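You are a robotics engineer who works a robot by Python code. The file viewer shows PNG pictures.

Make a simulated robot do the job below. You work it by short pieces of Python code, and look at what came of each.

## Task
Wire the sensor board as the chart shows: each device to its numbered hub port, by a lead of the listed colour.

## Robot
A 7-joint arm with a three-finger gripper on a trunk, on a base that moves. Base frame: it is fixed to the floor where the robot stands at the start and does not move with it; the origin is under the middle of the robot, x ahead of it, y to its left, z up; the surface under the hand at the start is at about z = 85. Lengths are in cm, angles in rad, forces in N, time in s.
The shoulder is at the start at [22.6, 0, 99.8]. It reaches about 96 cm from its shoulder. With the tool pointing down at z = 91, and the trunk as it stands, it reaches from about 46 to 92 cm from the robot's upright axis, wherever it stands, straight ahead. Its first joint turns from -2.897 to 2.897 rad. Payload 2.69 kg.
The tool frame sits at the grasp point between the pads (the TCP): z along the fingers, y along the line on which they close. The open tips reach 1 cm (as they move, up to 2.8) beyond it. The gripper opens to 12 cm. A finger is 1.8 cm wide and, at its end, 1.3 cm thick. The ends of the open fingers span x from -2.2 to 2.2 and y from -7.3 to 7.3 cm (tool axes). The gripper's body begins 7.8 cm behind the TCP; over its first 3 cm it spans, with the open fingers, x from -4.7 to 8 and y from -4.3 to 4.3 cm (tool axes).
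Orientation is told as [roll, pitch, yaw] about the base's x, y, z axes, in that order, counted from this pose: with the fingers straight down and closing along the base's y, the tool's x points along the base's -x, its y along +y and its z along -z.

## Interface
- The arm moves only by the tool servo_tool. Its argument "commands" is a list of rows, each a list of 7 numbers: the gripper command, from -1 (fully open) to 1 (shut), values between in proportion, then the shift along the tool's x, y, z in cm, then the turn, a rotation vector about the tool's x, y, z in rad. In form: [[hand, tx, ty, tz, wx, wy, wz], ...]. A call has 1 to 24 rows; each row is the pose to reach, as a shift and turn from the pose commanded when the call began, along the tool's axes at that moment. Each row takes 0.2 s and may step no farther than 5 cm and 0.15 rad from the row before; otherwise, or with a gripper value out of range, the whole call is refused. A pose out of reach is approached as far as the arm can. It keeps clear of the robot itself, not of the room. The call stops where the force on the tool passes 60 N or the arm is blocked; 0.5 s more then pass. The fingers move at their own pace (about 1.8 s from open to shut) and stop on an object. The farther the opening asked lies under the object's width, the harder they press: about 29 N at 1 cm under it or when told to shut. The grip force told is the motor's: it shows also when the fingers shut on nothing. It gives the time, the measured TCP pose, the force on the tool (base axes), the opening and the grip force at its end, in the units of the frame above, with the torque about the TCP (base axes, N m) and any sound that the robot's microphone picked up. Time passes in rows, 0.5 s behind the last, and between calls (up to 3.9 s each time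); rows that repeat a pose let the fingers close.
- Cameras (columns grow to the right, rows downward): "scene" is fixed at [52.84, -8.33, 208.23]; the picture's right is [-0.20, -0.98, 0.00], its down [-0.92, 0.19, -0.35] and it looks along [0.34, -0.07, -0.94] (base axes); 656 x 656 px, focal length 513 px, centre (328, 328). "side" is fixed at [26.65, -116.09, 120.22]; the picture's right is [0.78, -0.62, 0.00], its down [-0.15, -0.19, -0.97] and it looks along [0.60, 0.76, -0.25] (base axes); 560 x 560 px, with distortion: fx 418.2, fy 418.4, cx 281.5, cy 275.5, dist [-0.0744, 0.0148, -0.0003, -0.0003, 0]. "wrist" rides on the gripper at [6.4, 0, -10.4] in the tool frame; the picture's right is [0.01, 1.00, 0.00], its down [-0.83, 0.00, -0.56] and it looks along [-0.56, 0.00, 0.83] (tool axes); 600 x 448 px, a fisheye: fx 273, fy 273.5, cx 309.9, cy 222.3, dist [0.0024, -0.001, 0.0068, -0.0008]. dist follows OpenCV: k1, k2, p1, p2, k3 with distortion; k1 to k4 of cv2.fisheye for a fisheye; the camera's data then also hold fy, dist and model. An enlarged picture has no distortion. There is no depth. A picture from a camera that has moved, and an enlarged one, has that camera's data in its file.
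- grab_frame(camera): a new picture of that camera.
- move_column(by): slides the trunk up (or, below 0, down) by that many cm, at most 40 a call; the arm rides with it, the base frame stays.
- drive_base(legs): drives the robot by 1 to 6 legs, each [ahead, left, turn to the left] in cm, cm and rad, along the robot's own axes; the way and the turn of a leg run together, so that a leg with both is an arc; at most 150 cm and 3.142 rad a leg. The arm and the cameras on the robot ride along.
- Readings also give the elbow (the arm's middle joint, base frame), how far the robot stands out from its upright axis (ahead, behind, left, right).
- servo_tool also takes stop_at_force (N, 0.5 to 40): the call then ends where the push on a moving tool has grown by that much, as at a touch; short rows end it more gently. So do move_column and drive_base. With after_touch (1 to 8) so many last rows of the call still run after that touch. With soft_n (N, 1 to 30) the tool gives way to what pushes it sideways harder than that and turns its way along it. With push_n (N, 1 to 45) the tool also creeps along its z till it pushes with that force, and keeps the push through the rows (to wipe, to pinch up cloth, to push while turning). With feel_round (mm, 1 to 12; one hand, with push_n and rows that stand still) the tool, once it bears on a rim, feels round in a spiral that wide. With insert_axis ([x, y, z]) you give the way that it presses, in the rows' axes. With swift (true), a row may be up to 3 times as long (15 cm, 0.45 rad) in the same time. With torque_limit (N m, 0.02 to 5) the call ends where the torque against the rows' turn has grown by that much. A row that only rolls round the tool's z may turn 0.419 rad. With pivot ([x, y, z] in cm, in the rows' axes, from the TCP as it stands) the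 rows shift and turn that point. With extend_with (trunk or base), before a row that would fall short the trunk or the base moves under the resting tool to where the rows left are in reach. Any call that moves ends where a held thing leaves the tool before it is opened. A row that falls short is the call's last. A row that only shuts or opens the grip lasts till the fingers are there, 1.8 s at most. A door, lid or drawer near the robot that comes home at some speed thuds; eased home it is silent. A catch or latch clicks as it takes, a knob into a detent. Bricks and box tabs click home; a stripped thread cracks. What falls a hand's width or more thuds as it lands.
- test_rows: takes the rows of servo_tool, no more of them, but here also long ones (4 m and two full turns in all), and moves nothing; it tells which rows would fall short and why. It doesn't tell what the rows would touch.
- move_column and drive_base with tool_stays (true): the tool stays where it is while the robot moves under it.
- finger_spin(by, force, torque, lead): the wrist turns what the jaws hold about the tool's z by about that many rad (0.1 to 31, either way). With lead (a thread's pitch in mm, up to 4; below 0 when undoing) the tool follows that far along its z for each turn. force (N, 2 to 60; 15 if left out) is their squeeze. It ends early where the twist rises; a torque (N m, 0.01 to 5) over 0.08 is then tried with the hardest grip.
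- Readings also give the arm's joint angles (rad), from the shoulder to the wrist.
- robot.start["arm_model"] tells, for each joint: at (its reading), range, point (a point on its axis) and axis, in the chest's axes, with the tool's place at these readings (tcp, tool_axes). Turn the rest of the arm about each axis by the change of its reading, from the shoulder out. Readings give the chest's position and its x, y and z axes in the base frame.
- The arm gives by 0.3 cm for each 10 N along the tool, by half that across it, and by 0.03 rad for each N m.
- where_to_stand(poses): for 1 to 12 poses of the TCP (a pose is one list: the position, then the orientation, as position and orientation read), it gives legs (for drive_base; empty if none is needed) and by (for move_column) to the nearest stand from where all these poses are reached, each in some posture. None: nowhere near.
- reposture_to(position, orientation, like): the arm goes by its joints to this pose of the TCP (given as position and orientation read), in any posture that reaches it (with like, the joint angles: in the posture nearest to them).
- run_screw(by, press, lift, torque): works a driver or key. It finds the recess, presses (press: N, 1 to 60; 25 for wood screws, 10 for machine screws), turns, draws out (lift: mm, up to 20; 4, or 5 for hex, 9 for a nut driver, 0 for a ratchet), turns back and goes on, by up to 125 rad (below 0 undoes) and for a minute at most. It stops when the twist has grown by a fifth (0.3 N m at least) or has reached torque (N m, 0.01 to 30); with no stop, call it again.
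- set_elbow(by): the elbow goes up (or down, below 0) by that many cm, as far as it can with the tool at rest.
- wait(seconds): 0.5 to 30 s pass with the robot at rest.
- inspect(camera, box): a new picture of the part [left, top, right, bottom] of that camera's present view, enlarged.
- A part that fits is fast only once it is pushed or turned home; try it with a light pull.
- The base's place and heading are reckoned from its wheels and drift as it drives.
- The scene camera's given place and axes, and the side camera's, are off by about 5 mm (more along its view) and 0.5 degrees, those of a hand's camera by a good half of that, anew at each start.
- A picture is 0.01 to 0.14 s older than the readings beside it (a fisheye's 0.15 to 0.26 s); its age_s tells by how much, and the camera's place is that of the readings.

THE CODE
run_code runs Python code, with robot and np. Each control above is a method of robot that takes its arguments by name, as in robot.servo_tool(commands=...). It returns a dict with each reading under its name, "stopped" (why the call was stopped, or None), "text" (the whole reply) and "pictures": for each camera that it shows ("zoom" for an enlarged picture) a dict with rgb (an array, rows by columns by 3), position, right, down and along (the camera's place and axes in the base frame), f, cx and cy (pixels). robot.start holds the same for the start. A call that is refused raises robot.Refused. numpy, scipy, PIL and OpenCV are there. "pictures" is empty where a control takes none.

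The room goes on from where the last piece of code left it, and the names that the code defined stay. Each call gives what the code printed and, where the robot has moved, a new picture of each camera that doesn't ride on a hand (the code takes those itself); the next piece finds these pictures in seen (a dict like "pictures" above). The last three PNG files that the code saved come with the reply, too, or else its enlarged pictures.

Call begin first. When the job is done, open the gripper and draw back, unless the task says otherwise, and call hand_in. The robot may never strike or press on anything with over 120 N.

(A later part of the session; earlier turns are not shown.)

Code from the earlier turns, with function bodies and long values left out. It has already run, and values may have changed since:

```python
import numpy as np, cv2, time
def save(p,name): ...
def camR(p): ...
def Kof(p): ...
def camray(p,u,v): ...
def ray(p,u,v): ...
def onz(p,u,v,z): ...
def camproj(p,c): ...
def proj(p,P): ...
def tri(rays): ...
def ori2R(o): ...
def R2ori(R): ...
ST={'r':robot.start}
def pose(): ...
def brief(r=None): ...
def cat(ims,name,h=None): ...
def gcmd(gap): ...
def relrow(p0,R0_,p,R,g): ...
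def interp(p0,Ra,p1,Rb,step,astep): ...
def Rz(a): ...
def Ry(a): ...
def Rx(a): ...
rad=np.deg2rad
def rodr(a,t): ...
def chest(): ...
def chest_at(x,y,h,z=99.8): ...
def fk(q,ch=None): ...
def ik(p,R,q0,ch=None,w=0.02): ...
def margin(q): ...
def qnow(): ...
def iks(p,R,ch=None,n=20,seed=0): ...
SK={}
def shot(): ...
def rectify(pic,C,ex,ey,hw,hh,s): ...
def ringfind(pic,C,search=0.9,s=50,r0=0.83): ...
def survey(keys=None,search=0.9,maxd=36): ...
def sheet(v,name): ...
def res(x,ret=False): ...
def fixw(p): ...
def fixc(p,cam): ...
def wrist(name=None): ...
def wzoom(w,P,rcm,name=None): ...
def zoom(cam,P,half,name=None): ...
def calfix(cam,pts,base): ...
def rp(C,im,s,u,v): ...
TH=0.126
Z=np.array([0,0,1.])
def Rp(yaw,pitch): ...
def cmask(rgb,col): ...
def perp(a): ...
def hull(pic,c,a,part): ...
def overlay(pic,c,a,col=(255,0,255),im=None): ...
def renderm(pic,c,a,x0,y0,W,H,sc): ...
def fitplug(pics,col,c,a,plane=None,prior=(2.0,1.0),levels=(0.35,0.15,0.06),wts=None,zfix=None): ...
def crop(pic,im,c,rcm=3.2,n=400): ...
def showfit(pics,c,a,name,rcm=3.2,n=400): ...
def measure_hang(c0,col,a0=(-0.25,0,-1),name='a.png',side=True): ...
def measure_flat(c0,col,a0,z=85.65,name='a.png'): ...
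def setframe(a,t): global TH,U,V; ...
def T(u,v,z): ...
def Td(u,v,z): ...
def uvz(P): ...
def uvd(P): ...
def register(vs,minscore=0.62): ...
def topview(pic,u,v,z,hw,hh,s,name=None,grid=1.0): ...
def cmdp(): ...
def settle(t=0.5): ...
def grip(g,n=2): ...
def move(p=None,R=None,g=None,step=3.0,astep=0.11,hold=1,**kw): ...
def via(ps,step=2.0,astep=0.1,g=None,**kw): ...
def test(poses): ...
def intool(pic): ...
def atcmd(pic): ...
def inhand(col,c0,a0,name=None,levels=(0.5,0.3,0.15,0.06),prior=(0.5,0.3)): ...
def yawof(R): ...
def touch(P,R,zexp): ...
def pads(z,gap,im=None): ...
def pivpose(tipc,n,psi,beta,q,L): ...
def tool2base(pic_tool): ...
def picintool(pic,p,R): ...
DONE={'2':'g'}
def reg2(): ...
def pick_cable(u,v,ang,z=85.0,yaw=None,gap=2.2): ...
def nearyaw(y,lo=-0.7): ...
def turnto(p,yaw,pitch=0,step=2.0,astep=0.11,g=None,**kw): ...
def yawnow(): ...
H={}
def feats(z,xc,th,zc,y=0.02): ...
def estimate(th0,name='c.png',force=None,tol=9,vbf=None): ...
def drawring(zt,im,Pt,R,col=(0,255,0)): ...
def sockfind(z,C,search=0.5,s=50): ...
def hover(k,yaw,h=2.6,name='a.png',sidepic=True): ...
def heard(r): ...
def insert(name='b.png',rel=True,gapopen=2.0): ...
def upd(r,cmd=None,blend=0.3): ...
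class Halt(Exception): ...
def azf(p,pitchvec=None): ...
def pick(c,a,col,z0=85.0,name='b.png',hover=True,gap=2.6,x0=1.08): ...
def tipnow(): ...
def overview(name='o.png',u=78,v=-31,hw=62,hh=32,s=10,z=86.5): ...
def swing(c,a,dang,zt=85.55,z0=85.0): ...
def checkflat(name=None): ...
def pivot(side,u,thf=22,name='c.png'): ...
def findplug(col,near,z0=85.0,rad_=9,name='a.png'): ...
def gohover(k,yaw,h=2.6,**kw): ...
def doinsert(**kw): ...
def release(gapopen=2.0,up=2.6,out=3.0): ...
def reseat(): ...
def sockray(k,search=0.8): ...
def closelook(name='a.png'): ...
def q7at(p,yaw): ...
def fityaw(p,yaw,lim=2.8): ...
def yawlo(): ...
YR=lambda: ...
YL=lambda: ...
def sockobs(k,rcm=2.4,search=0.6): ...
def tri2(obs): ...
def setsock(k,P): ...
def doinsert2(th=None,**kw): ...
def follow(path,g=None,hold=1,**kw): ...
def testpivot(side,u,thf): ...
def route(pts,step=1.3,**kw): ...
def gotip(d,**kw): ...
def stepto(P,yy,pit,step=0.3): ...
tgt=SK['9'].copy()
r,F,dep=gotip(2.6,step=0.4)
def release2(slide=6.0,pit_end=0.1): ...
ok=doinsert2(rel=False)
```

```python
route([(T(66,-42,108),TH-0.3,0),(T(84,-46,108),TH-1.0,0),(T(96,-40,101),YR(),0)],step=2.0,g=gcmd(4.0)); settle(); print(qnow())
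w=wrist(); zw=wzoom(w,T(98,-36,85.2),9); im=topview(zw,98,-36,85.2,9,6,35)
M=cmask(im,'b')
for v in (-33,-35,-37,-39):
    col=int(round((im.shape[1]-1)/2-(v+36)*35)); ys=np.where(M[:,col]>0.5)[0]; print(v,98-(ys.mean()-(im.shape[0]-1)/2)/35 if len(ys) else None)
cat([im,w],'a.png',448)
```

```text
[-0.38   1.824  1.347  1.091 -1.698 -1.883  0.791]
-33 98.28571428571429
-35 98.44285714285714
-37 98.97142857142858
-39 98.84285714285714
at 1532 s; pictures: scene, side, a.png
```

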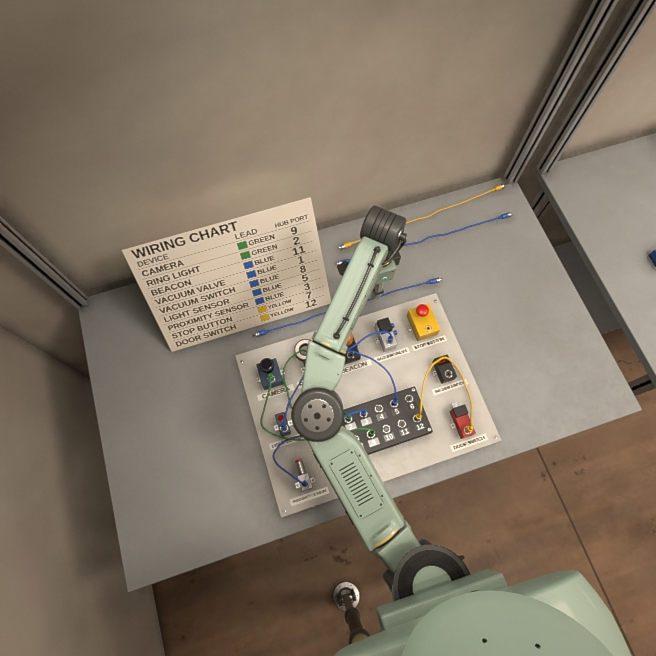

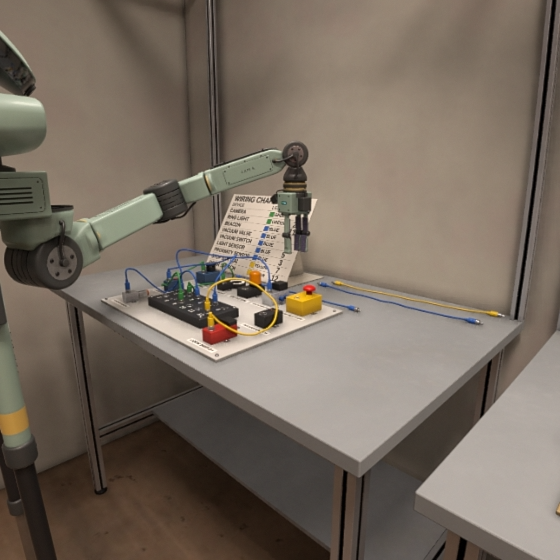

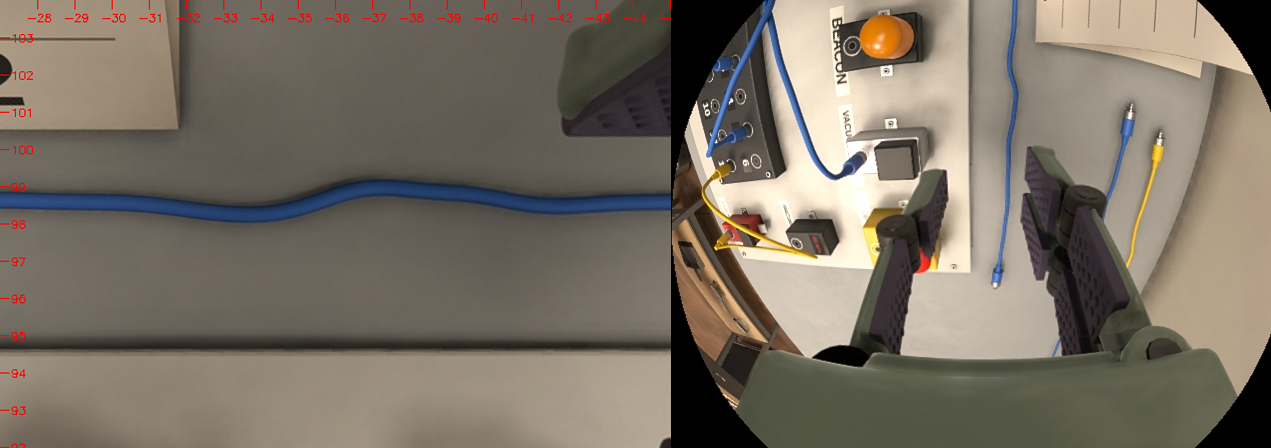

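```python
pick_cable(98.6,-35.6,0,yaw=YR(),gap=2.0); print(uvz(np.array(ST['r']['elbow'])))
r=move(T(98.6,-35.6,87.9),step=0.6,stop_at_force=6); brief()
if r['stopped']: raise Halt('touch')
grip(gcmd(0.1),3); brief()
route([(T(98.2,-37,88.6),YR(),0),(T(97.6,-50,88.6),YR(),0),(T(97.0,-59.5,88.3),YR(),0)],step=1.0,stop_at_force=8); print(qnow())
move(T(97.0,-59.5,88.0),step=0.3); grip(gcmd(2.0),3); move(T(96,-57,97),step=1.2)
route([(T(96.5,-39,97),YR(),0)],step=2,g=gcmd(5)); settle()
overview('o.png',u=92,v=-55,hw=42,hh=32,s=10)
c,a=findplug('b',T(98,-35.5,85.65),rad_=5)
```

```text
[ 69.42  -14.868 107.25 ]
t 1536.6 p [102.19, -22.2, 87.91] o [-0.001, 0.001, -1.441] F [-0.1, 0.9, -1.0] T [-0.01, -0.02, -0.02] gap 2.04 gf 0.0 stop None
t 1538.0 p [102.2, -22.2, 87.89] o [0.001, 0.001, -1.441] F [0.4, -0.3, 0.0] T [-0.01, 0.01, -0.01] gap 0.25 gf 28.8 stop None
[ 0.094  1.662  1.468  0.731 -1.552 -1.709  0.721]
found [ 96.17  -36.228  85.65 ] [-0.038  0.999 -0.002] [0.95]
at 1556 s; pictures: scene, side, o.png, a.png
```

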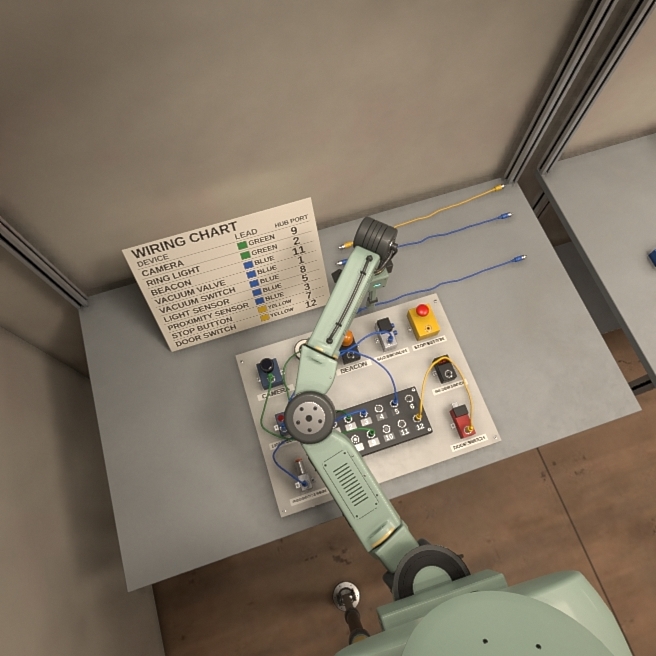

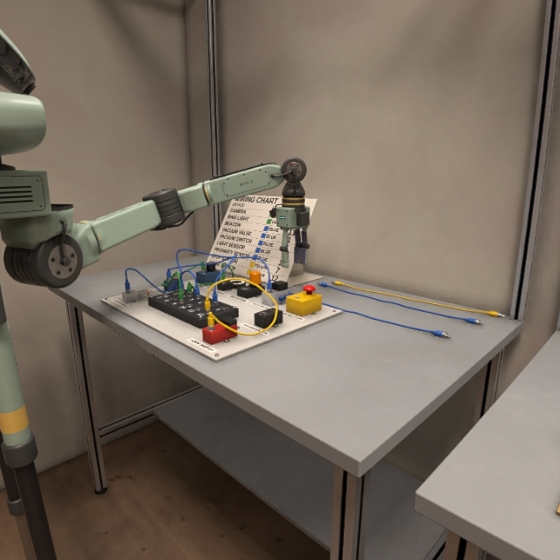

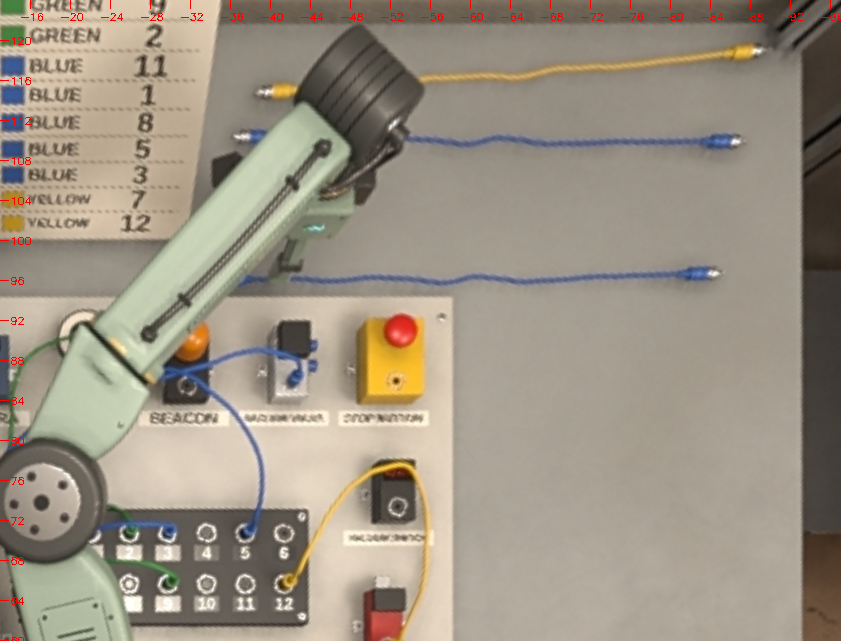

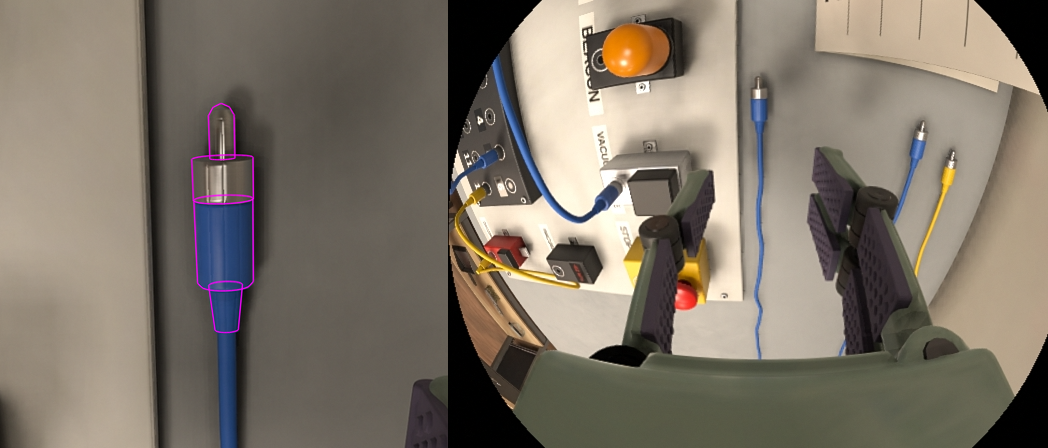

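```python
move(T(96.2,-36.6,92),g=gcmd(2.4),step=1.2)
r=move(T(96.2,-36.6,88.78),step=0.5,stop_at_force=5); brief()
if r['stopped']: raise Halt('touch')
r=move(T(97.7,-36.6,88.75),step=0.25,stop_at_force=6); brief()
r=move(T(97.9,-36.6,88.3),step=0.25,stop_at_force=6)
r=move(T(99.0,-36.6,88.3),step=0.25,stop_at_force=6); brief()
move(T(98.6,-36.6,88.5),step=0.25); move(T(98.4,-38,95),step=1.0); grip(gcmd(4.5),2); settle()
c,a=findplug('b',T(98,-36,85.65),rad_=5)
```

```text
t 1559.0 p [99.94, -23.58, 88.64] o [0.0, 0.002, -1.444] F [-0.6, 1.1, -0.4] T [0.0, 0.0, 0.03] gap 2.44 gf 0.1 stop None
t 1560.9 p [101.31, -23.24, 88.86] o [-0.001, 0.001, -1.441] F [-1.4, -0.1, 2.7] T [0.0, 0.08, -0.04] gap 2.44 gf 0.3 stop None
STOPPED stopped in row 3: the force on the tool changed by as much as was asked; the commanded pose now lies on the row's line, as far along as the tool got
STOPPED stopped in row 6: the force on the tool changed by as much as was asked; the commanded pose now lies on the row's line, as far along as the tool got
t 1563.7 p [102.18, -23.19, 88.64] o [-0.009, 0.001, -1.443] F [-2.3, -0.8, 2.3] T [-0.02, 0.1, -0.01] gap 2.44 gf 0.0 stop stopped in row 6: the force on the tool changed by as much as was asked; the commanded pose now lies on the row's line, as far along as the tool got
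found [ 98.104 -36.28   85.649] [ 0.092  0.996 -0.002] [0.95]
at 1568 s; pictures: scene, side, a.png
```

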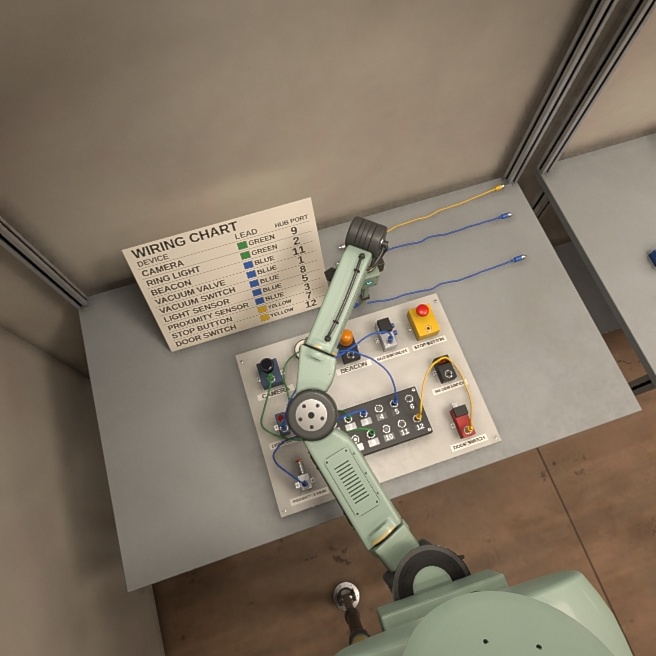

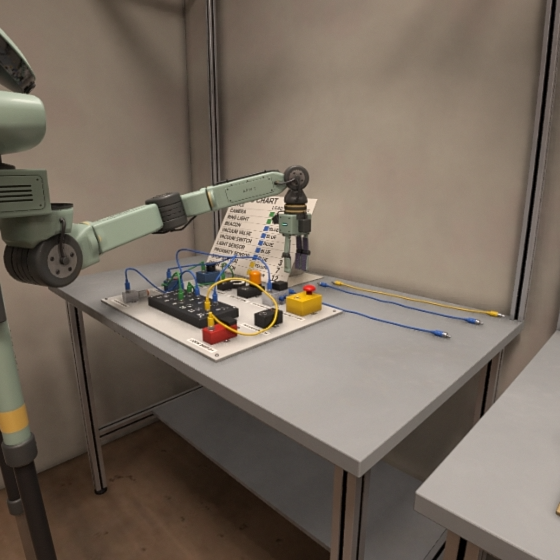

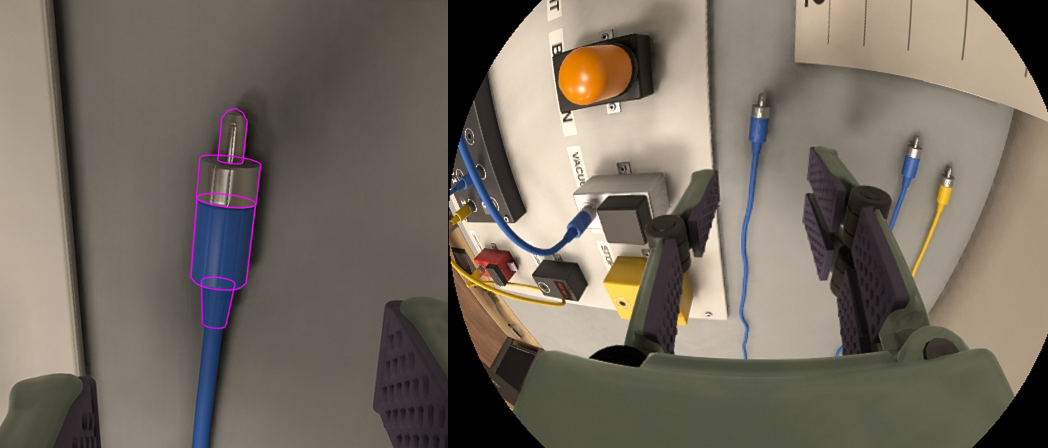

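```python
pick(c,a,'b',gap=2.4); grip(1,2)
route([(T(97,-41,97),YR(),0),(T(94,-50,108),YR()-0.2,0),(T(86,-60,111),YR()-0.3,0),(T(72,-67,105),YR()-0.3,0),(T(62,-67,96),YR(),0),(T(62,-64.5,92),YR(),0)],step=1.3); settle(); print(qnow())
checkflat('c.png')
overview('o.png',u=82,v=-58,hw=40,hh=34,s=10)
```

```text
flat [ 98.104 -36.201  85.648] [ 0.093  0.996 -0.002] [0.94]
zq 2.24 gap 1.28 gf 6.4 [0.05, -0.12, -0.03] yaw off 0.0
in hand [1.027 0.014 2.237] [ 1.   -0.01  0.  ] [0.94] gap 1.28
[-0.058  1.78   1.393  1.916 -1.833 -1.662 -0.34 ]
check [1.02  0.01  2.237] [ 1.   -0.03  0.  ] [0.94] gap 1.28
at 1591 s; pictures: scene, side, b.png, c.png, o.png
```

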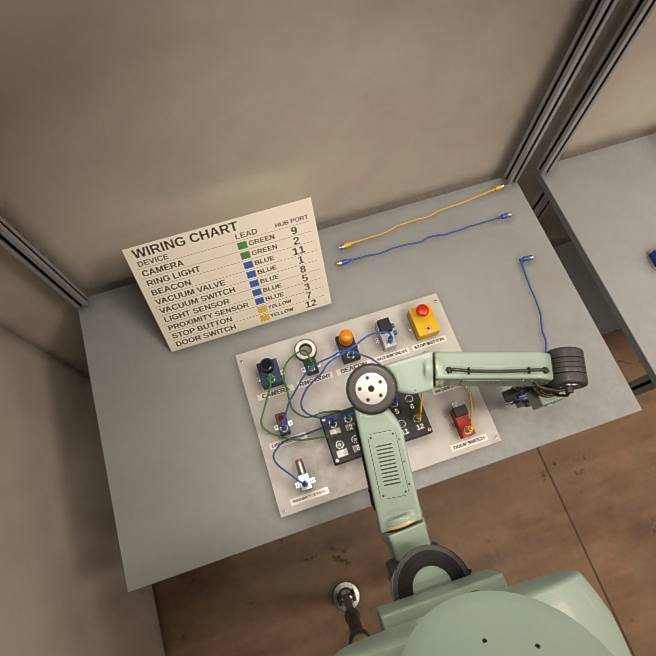

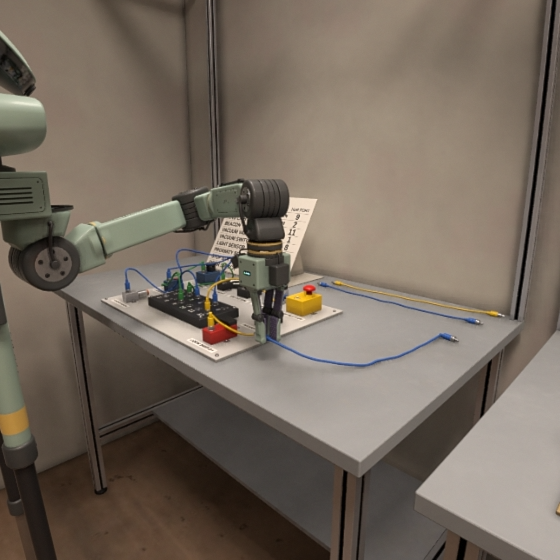

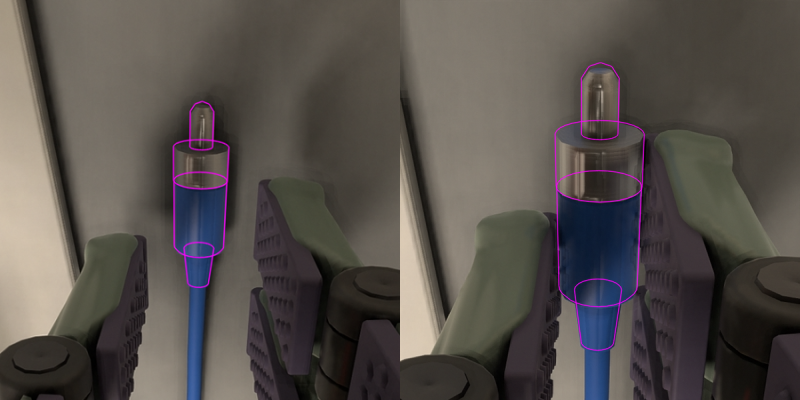

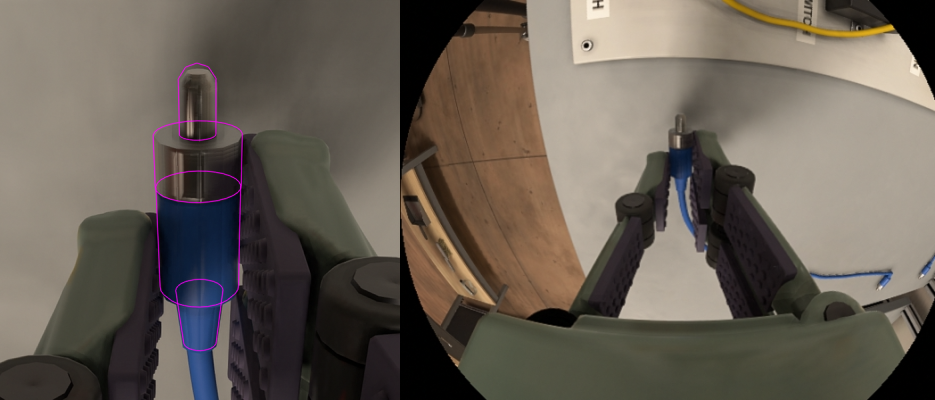

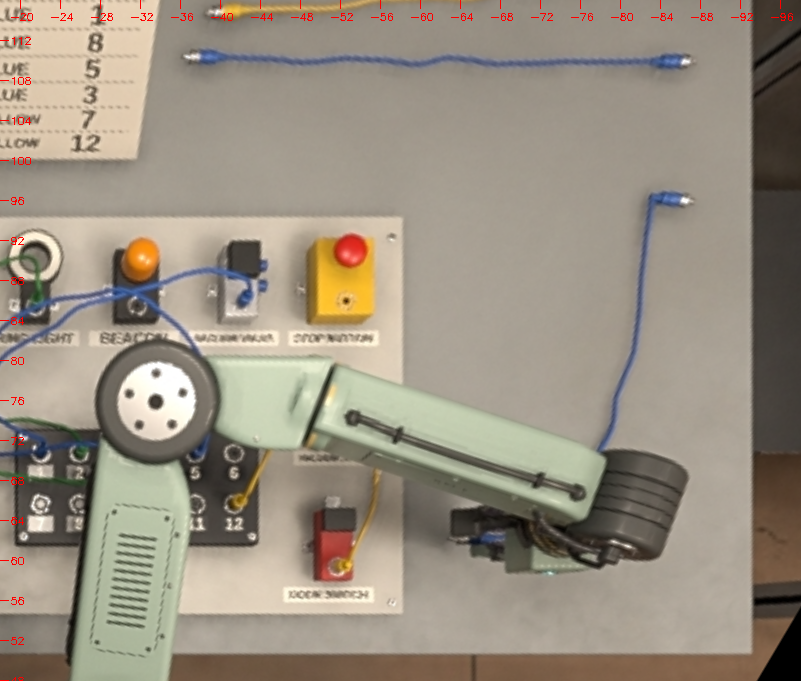

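```python
print(testpivot('R',64,17))
pivot('R',64,thf=17); brief()
route([(T(64,-60,104),YR(),0),(T(66,-50,108),YR()+0.8,0),(T(66.5,-37.5,105),TH,-0.12)],step=1.2); settle()
gohover('11',TH); closelook('z.png')
```

```text
every row is in reach
check [1.018 0.008 2.237] [ 0.999 -0.032  0.   ] [0.9] gap 1.33
pivot F [2.5, -4.7, 0.5] [0.7, -3.1, -0.8]
gap 1.27 15.7
boundary 256.5 cone base 384.5 theta meas 12.6 used 12.6 c [0.824 0.02  2.4  ] tip [1.327 0.02  4.645]
t 1607.0 p [70.92, -50.35, 94.0] o [-0.003, -0.296, -1.44] F [0.5, -0.2, 0.6] T [-0.02, -0.02, 0.02] gap 1.27 gf 15.7 stop None
boundary 255.5 cone base 387.5 theta meas 14.4 used 14.4 c [0.833 0.02  2.399] tip [1.403 0.02  4.628]
socket 11 offset [0.03  0.077] score 0.91
t 1620.6 p [69.79, -28.07, 95.77] o [0.001, -0.251, 0.133] F [-0.3, -0.6, -0.6] T [0.02, 0.03, 0.0] gap 1.27 gf 16.1 stop None
[-1.009  1.908  1.126  2.484 -1.871 -1.56  -1.58 ]
at 1621 s; pictures: scene, side, c.png, a.png, z.png
```

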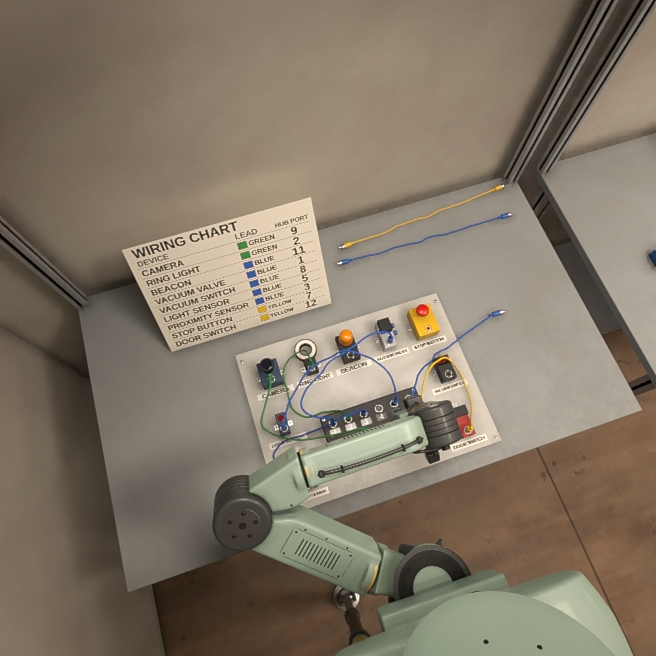

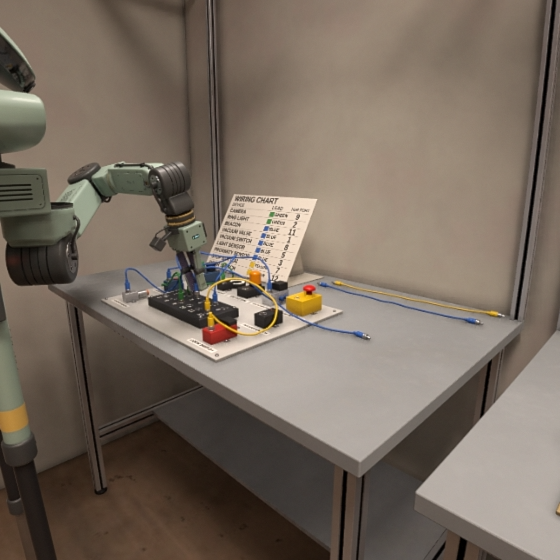

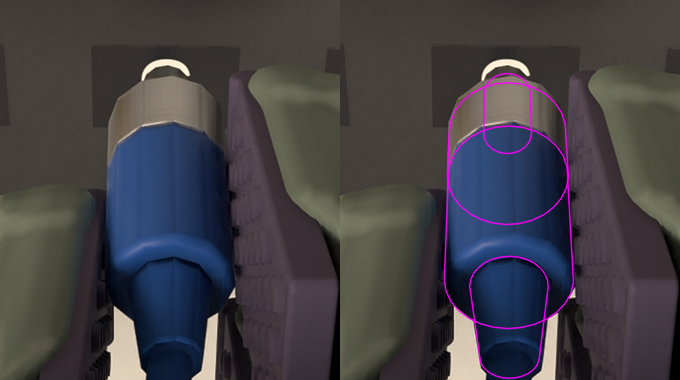

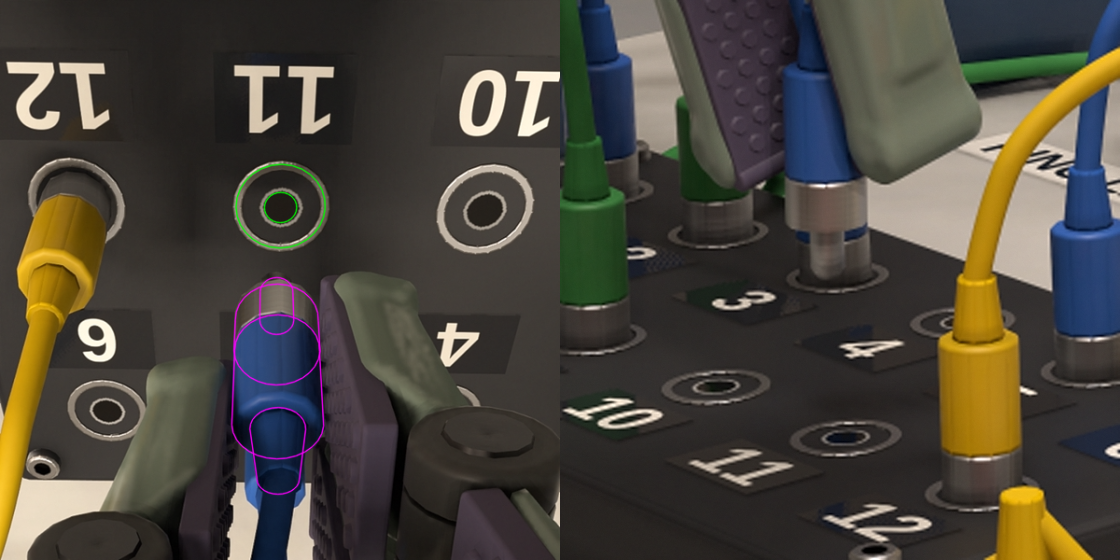

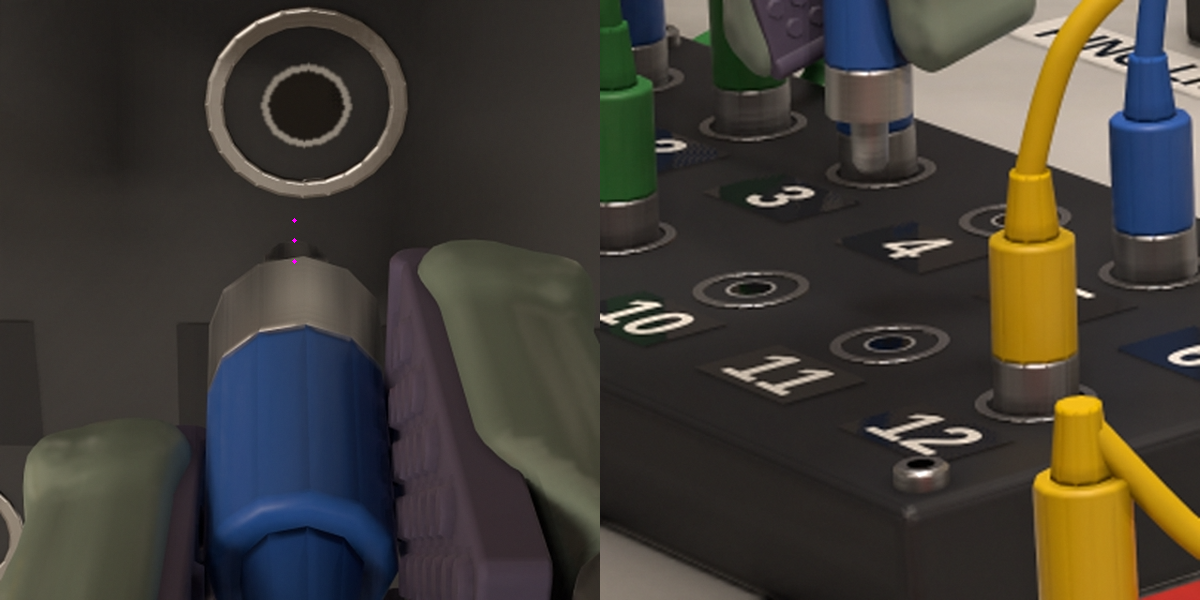

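```python
H['tgt']=H['tgt']+Td(0.1,0.0,0)
ok=doinsert2(rel=False)
if ok:
    w0=wrist(); release2()
    cat([w0,wrist(),zoom('side',T(69,-36,92),40)],'a.png',500); print(DONE)
```

```text
boundary 254.5 cone base 387.5 theta meas 14.8 used 14.8 c [0.844 0.02  2.399] tip [1.431 0.02  4.623]
  d 0.35 tip 0.5 F [-0.1 -0.3 -0.3] []
  d -0.45 tip -0.34 F [0.1 0.2 1.9] []
  d -1.0 tip -0.65 F [0.8 0.3 8.3] []
  d -1.55 tip -1.18 F [ 0.7  1.  11.2] ['heard: snap']
  d -1.84 tip -1.18 F [ 1.   1.  16.1] []
  d -1.11 tip -1.18 F [ 0.6 -0.3 -3.4] []
snap pull -3.4 depth -1.18 lateral fix [0. 0.]
  d -1.34 tip -1.18 F [-0.5  0.3  2.5] []
OK {'2': 'g', 'ring': 'g', '1': 'b', 'valve': 'b', '3': 'b', 'prox': 'b', '12': 'y', 'door': 'y', '5': 'b', 'light': 'b', 'cam': 'g', '9': 'g'}
{'2': 'g', 'ring': 'g', '1': 'b', 'valve': 'b', '3': 'b', 'prox': 'b', '12': 'y', 'door': 'y', '5': 'b', 'light': 'b', 'cam': 'g', '9': 'g', '11': 'b'}
at 1647 s; pictures: scene, side, b.png, a.png
```

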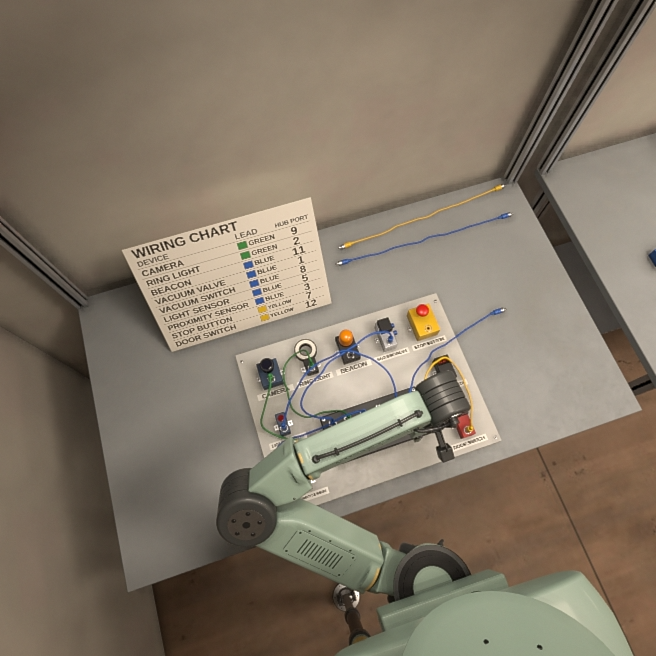

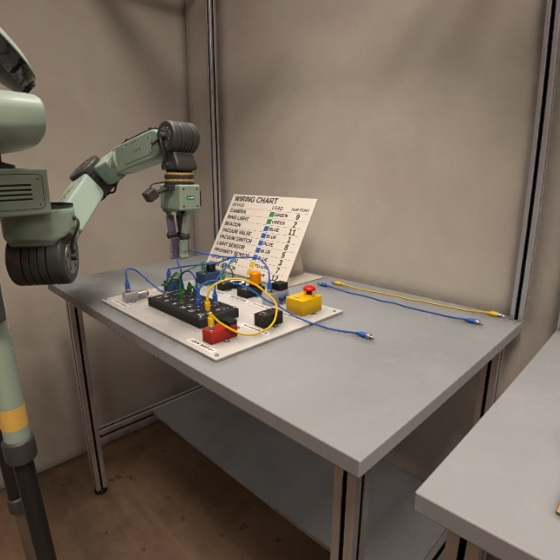

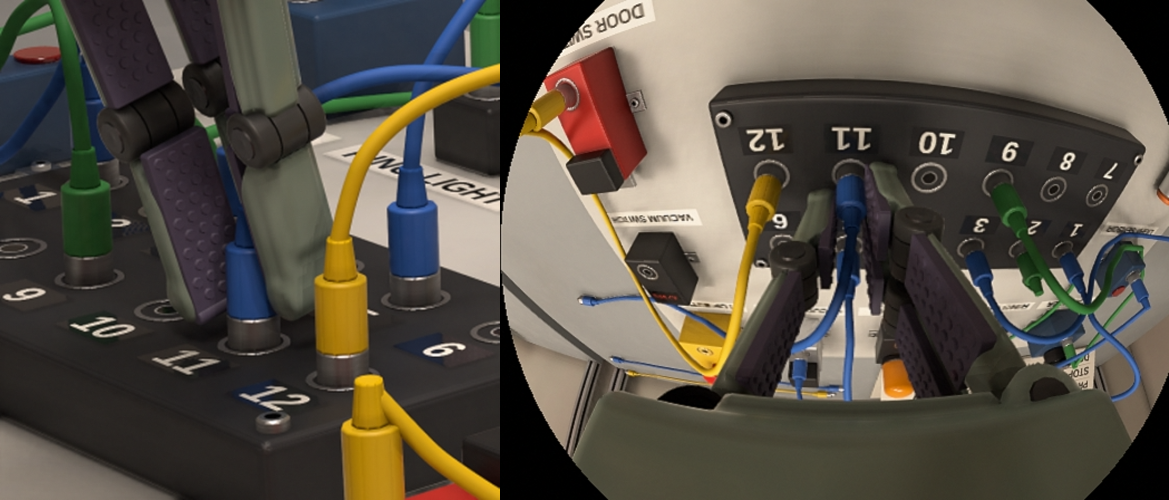

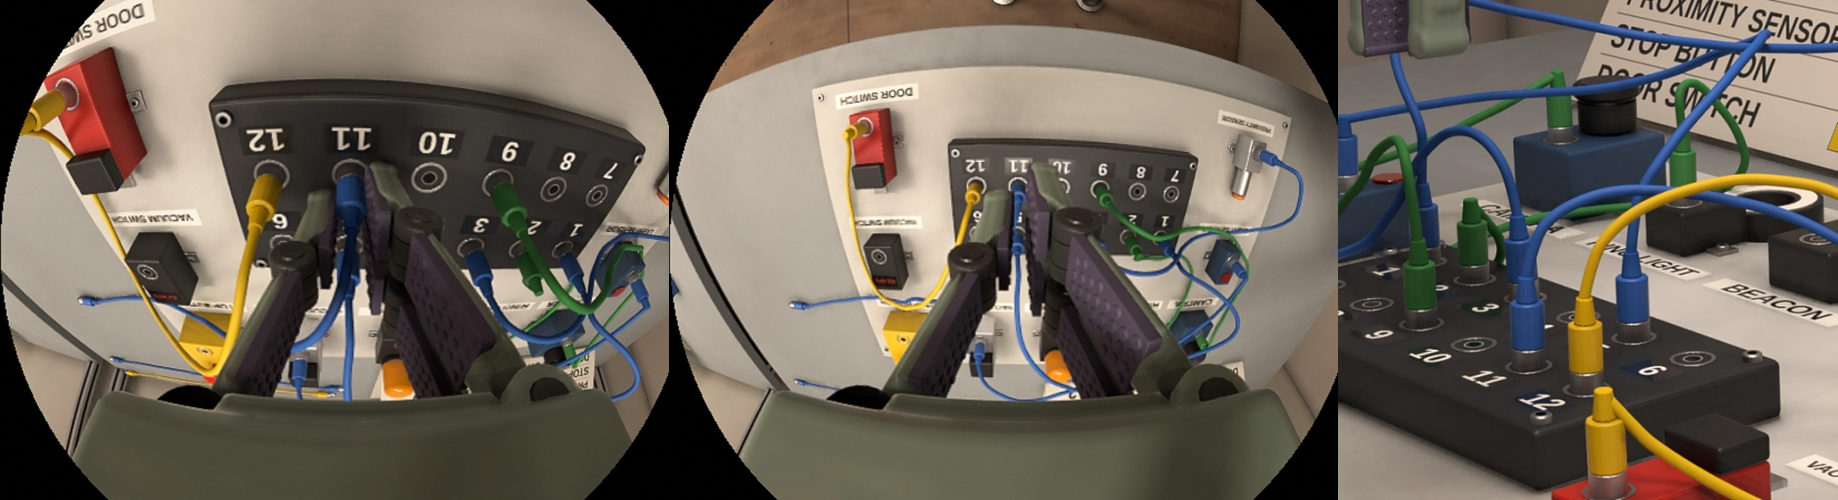

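```python
route([(T(66,-50,107),TH-0.6,0),(T(78,-68,104),YR()-0.6,0),(T(82,-70,96.5),-3.7,0)],step=2.2,g=gcmd(5.5)); settle(); print(qnow())
c,a=findplug('b',T(85,-72,85.65),rad_=6)
```

```text
would fall short: row 3 (row 3: joint 2, 7 at its end (1 is at the shoulder); short by 1.1 cm and 0.611 rad; another posture of the arm reaches the last pose; with extend_with the robot looks for a place from which the rows are in reach)
Traceback (most recent call last):
  File "code164", line 1, in <module>
    route([(T(66,-50,107),TH-0.6,0),(T(78,-68,104),YR()-0.6,0),(T(82,-70,96.5),-3.7,0)],step=2.2,g=gcmd(5.5)); settle(); print(qnow())
    ~~~~~^^^^^^^^^^^^^^^^^^^^^^^^^^^^^^^^^^^^^^^^^^^^^^^^^^^^^^^^^^^^^^^^^^^^^^^^^^^^^^^^^^^^^^^^^^^^^^^^^^^^
  File "code138", line 3, in route
    if 'every row' not in t: print(t); raise Halt('route')
                                       ^^^^^^^^^^^^^^^^^^^
Halt: route
at 1647 s; pictures: scene, side
```

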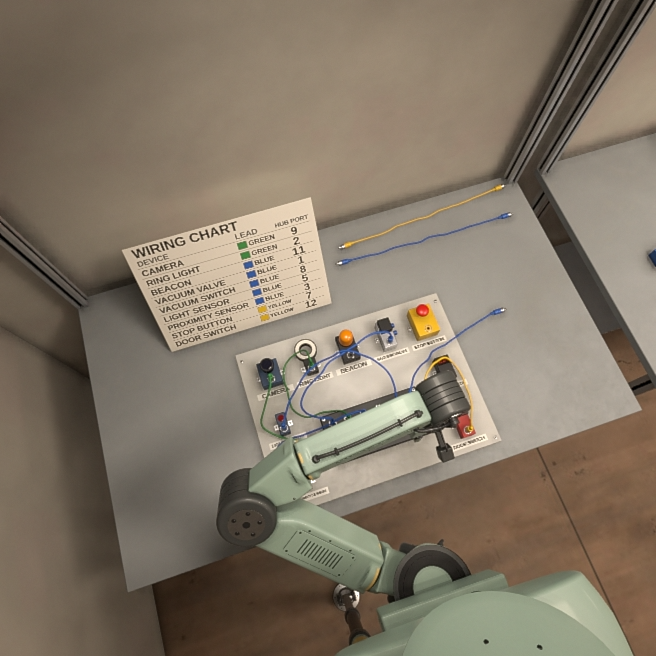

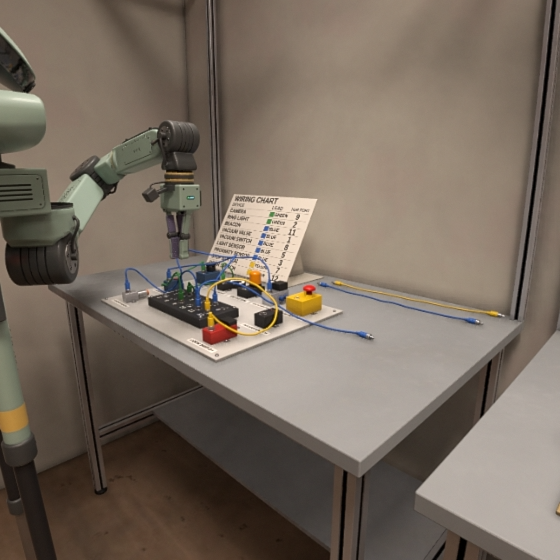

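```python
route([(T(66,-50,107),TH-0.6,0),(T(78,-68,104),YR()-0.6,0)],step=2.2,g=gcmd(5.5))
route([(T(82,-70,96.5),-3.7,0)],step=2.2); settle(); print(qnow())
c,a=findplug('b',T(85,-72,85.65),rad_=6)
print(fityaw(c,np.arctan2(-a[1],-a[0])))
```

```text
[ 0.155  1.766  1.407  1.108 -1.67  -1.805  2.52 ]
found [ 84.615 -71.625  85.65 ] [ 0.018 -1.    -0.002] [0.94]
(np.float64(1.6969914669330244), np.float64(1.7187951064939222))
at 1657 s; pictures: scene, side, a.png
```

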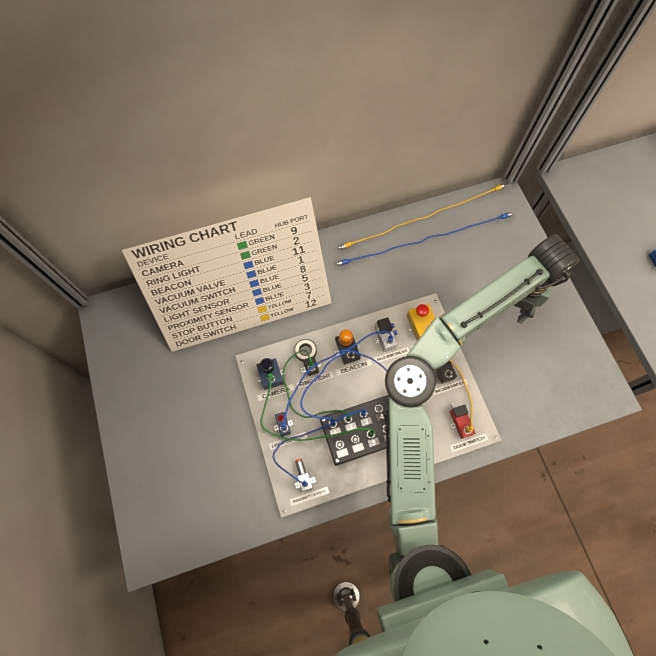

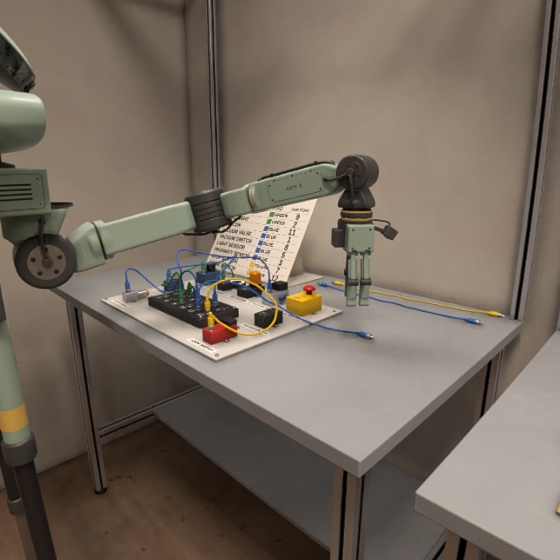

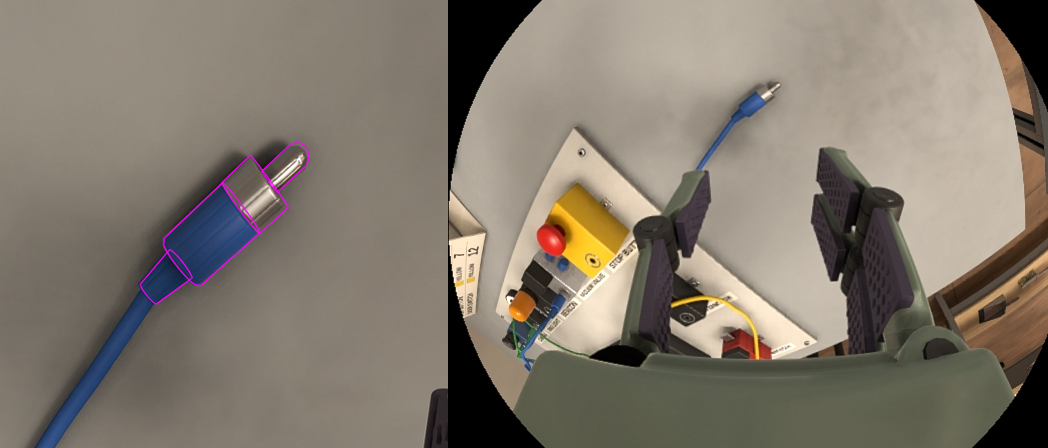

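```python
c,a=swing(c,a,0.72); print(yawnow())
turnto(cmdp()[0]+Z*3,yawnow(),g=gcmd(5.5))
turnto(T(83.5,-70,96.5),-3.75,0); settle(); print(qnow())
c,a=findplug('b',c,rad_=6)
print(fityaw(c,np.arctan2(-a[1],-a[0])))
```

```text
-0.700755986024967
[ 0.173  1.773  1.422  1.038 -1.672 -1.798  2.615]
found [ 86.373 -71.268  85.647] [ 0.36  -0.933 -0.   ] [0.94]
(np.float64(1.7616396039251168), np.float64(2.0688713069875844))
at 1678 s; pictures: scene, side, a.png
```

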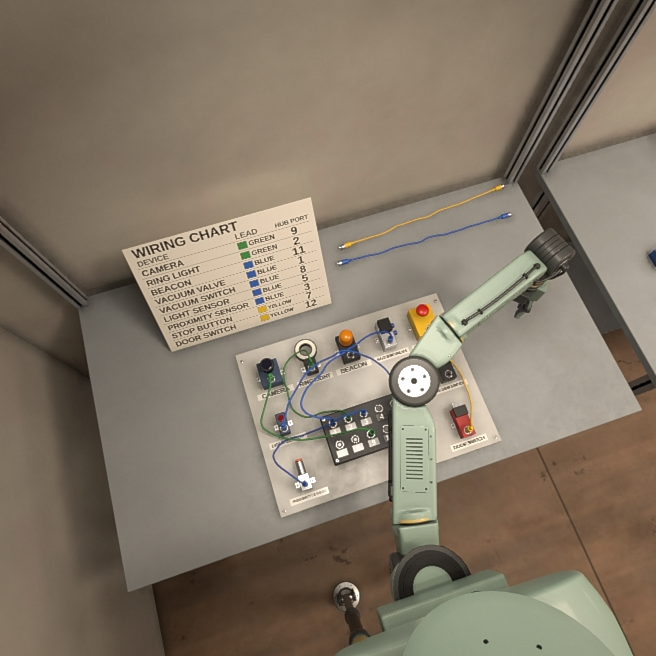

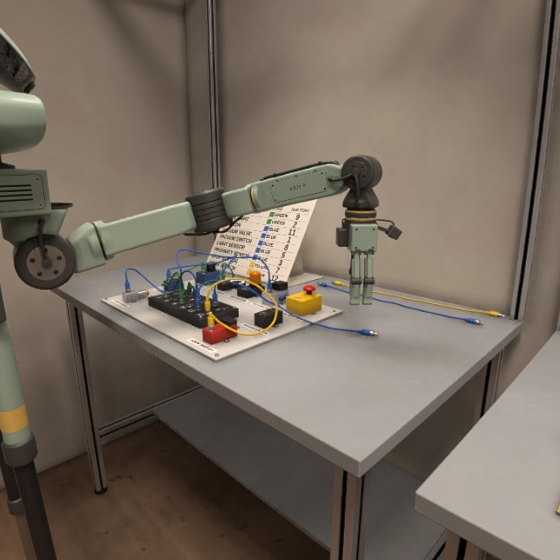

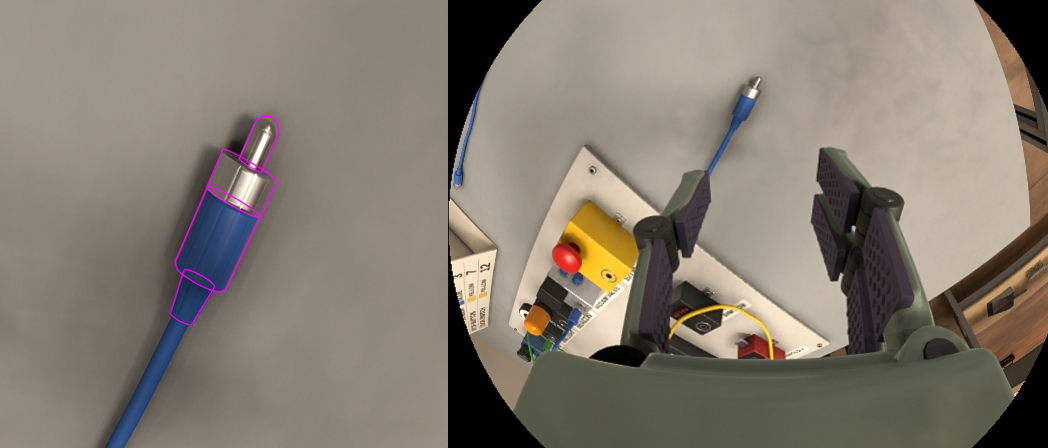

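```python
_fityaw0=fityaw
def pickneg(c,a,col,ymin,**kw):
    global fityaw
    fityaw=lambda p,yaw,lim=2.8: (max(nearyaw(yaw,-6.0),ymin),nearyaw(yaw,-6.0))
    try: return pick(c,a,col,**kw)
    finally: fityaw=_fityaw0
pickneg(c,a,'b',-4.03); grip(1,2)
y=yawnow(); print(y,qnow())
route([(T(81,-70,96),y+0.4,0),(T(74,-68,104),y+1.3,0),(T(66,-65,98),YR(),0)],step=1.2); settle(); brief()
checkflat('c.png'); zoom('side',T(70,-52,92),70,'z.png')
```

```text
flat [ 86.509 -71.274  85.649] [ 0.363 -0.932 -0.002] [0.95]
zq 2.3 gap 1.3 gf 7.9 [-0.07, -0.02, -0.02] yaw off 0.18
in hand [1.171 0.031 2.305] [1.    0.001 0.   ] [0.91] gap 1.3
-4.031183409462086 [ 0.19   1.686  1.464  0.977 -1.609 -1.723  2.958]
t 1694.0 p [73.81, -55.71, 98.04] o [-0.005, 0.004, -1.441] F [-0.4, 0.7, 1.1] T [0.03, 0.0, 0.01] gap 1.3 gf 26.7 stop None
check [1.13  0.006 2.305] [ 1.    -0.022  0.   ] [0.95] gap 1.3
at 1694 s; pictures: scene, side, b.png, c.png, z.png
```

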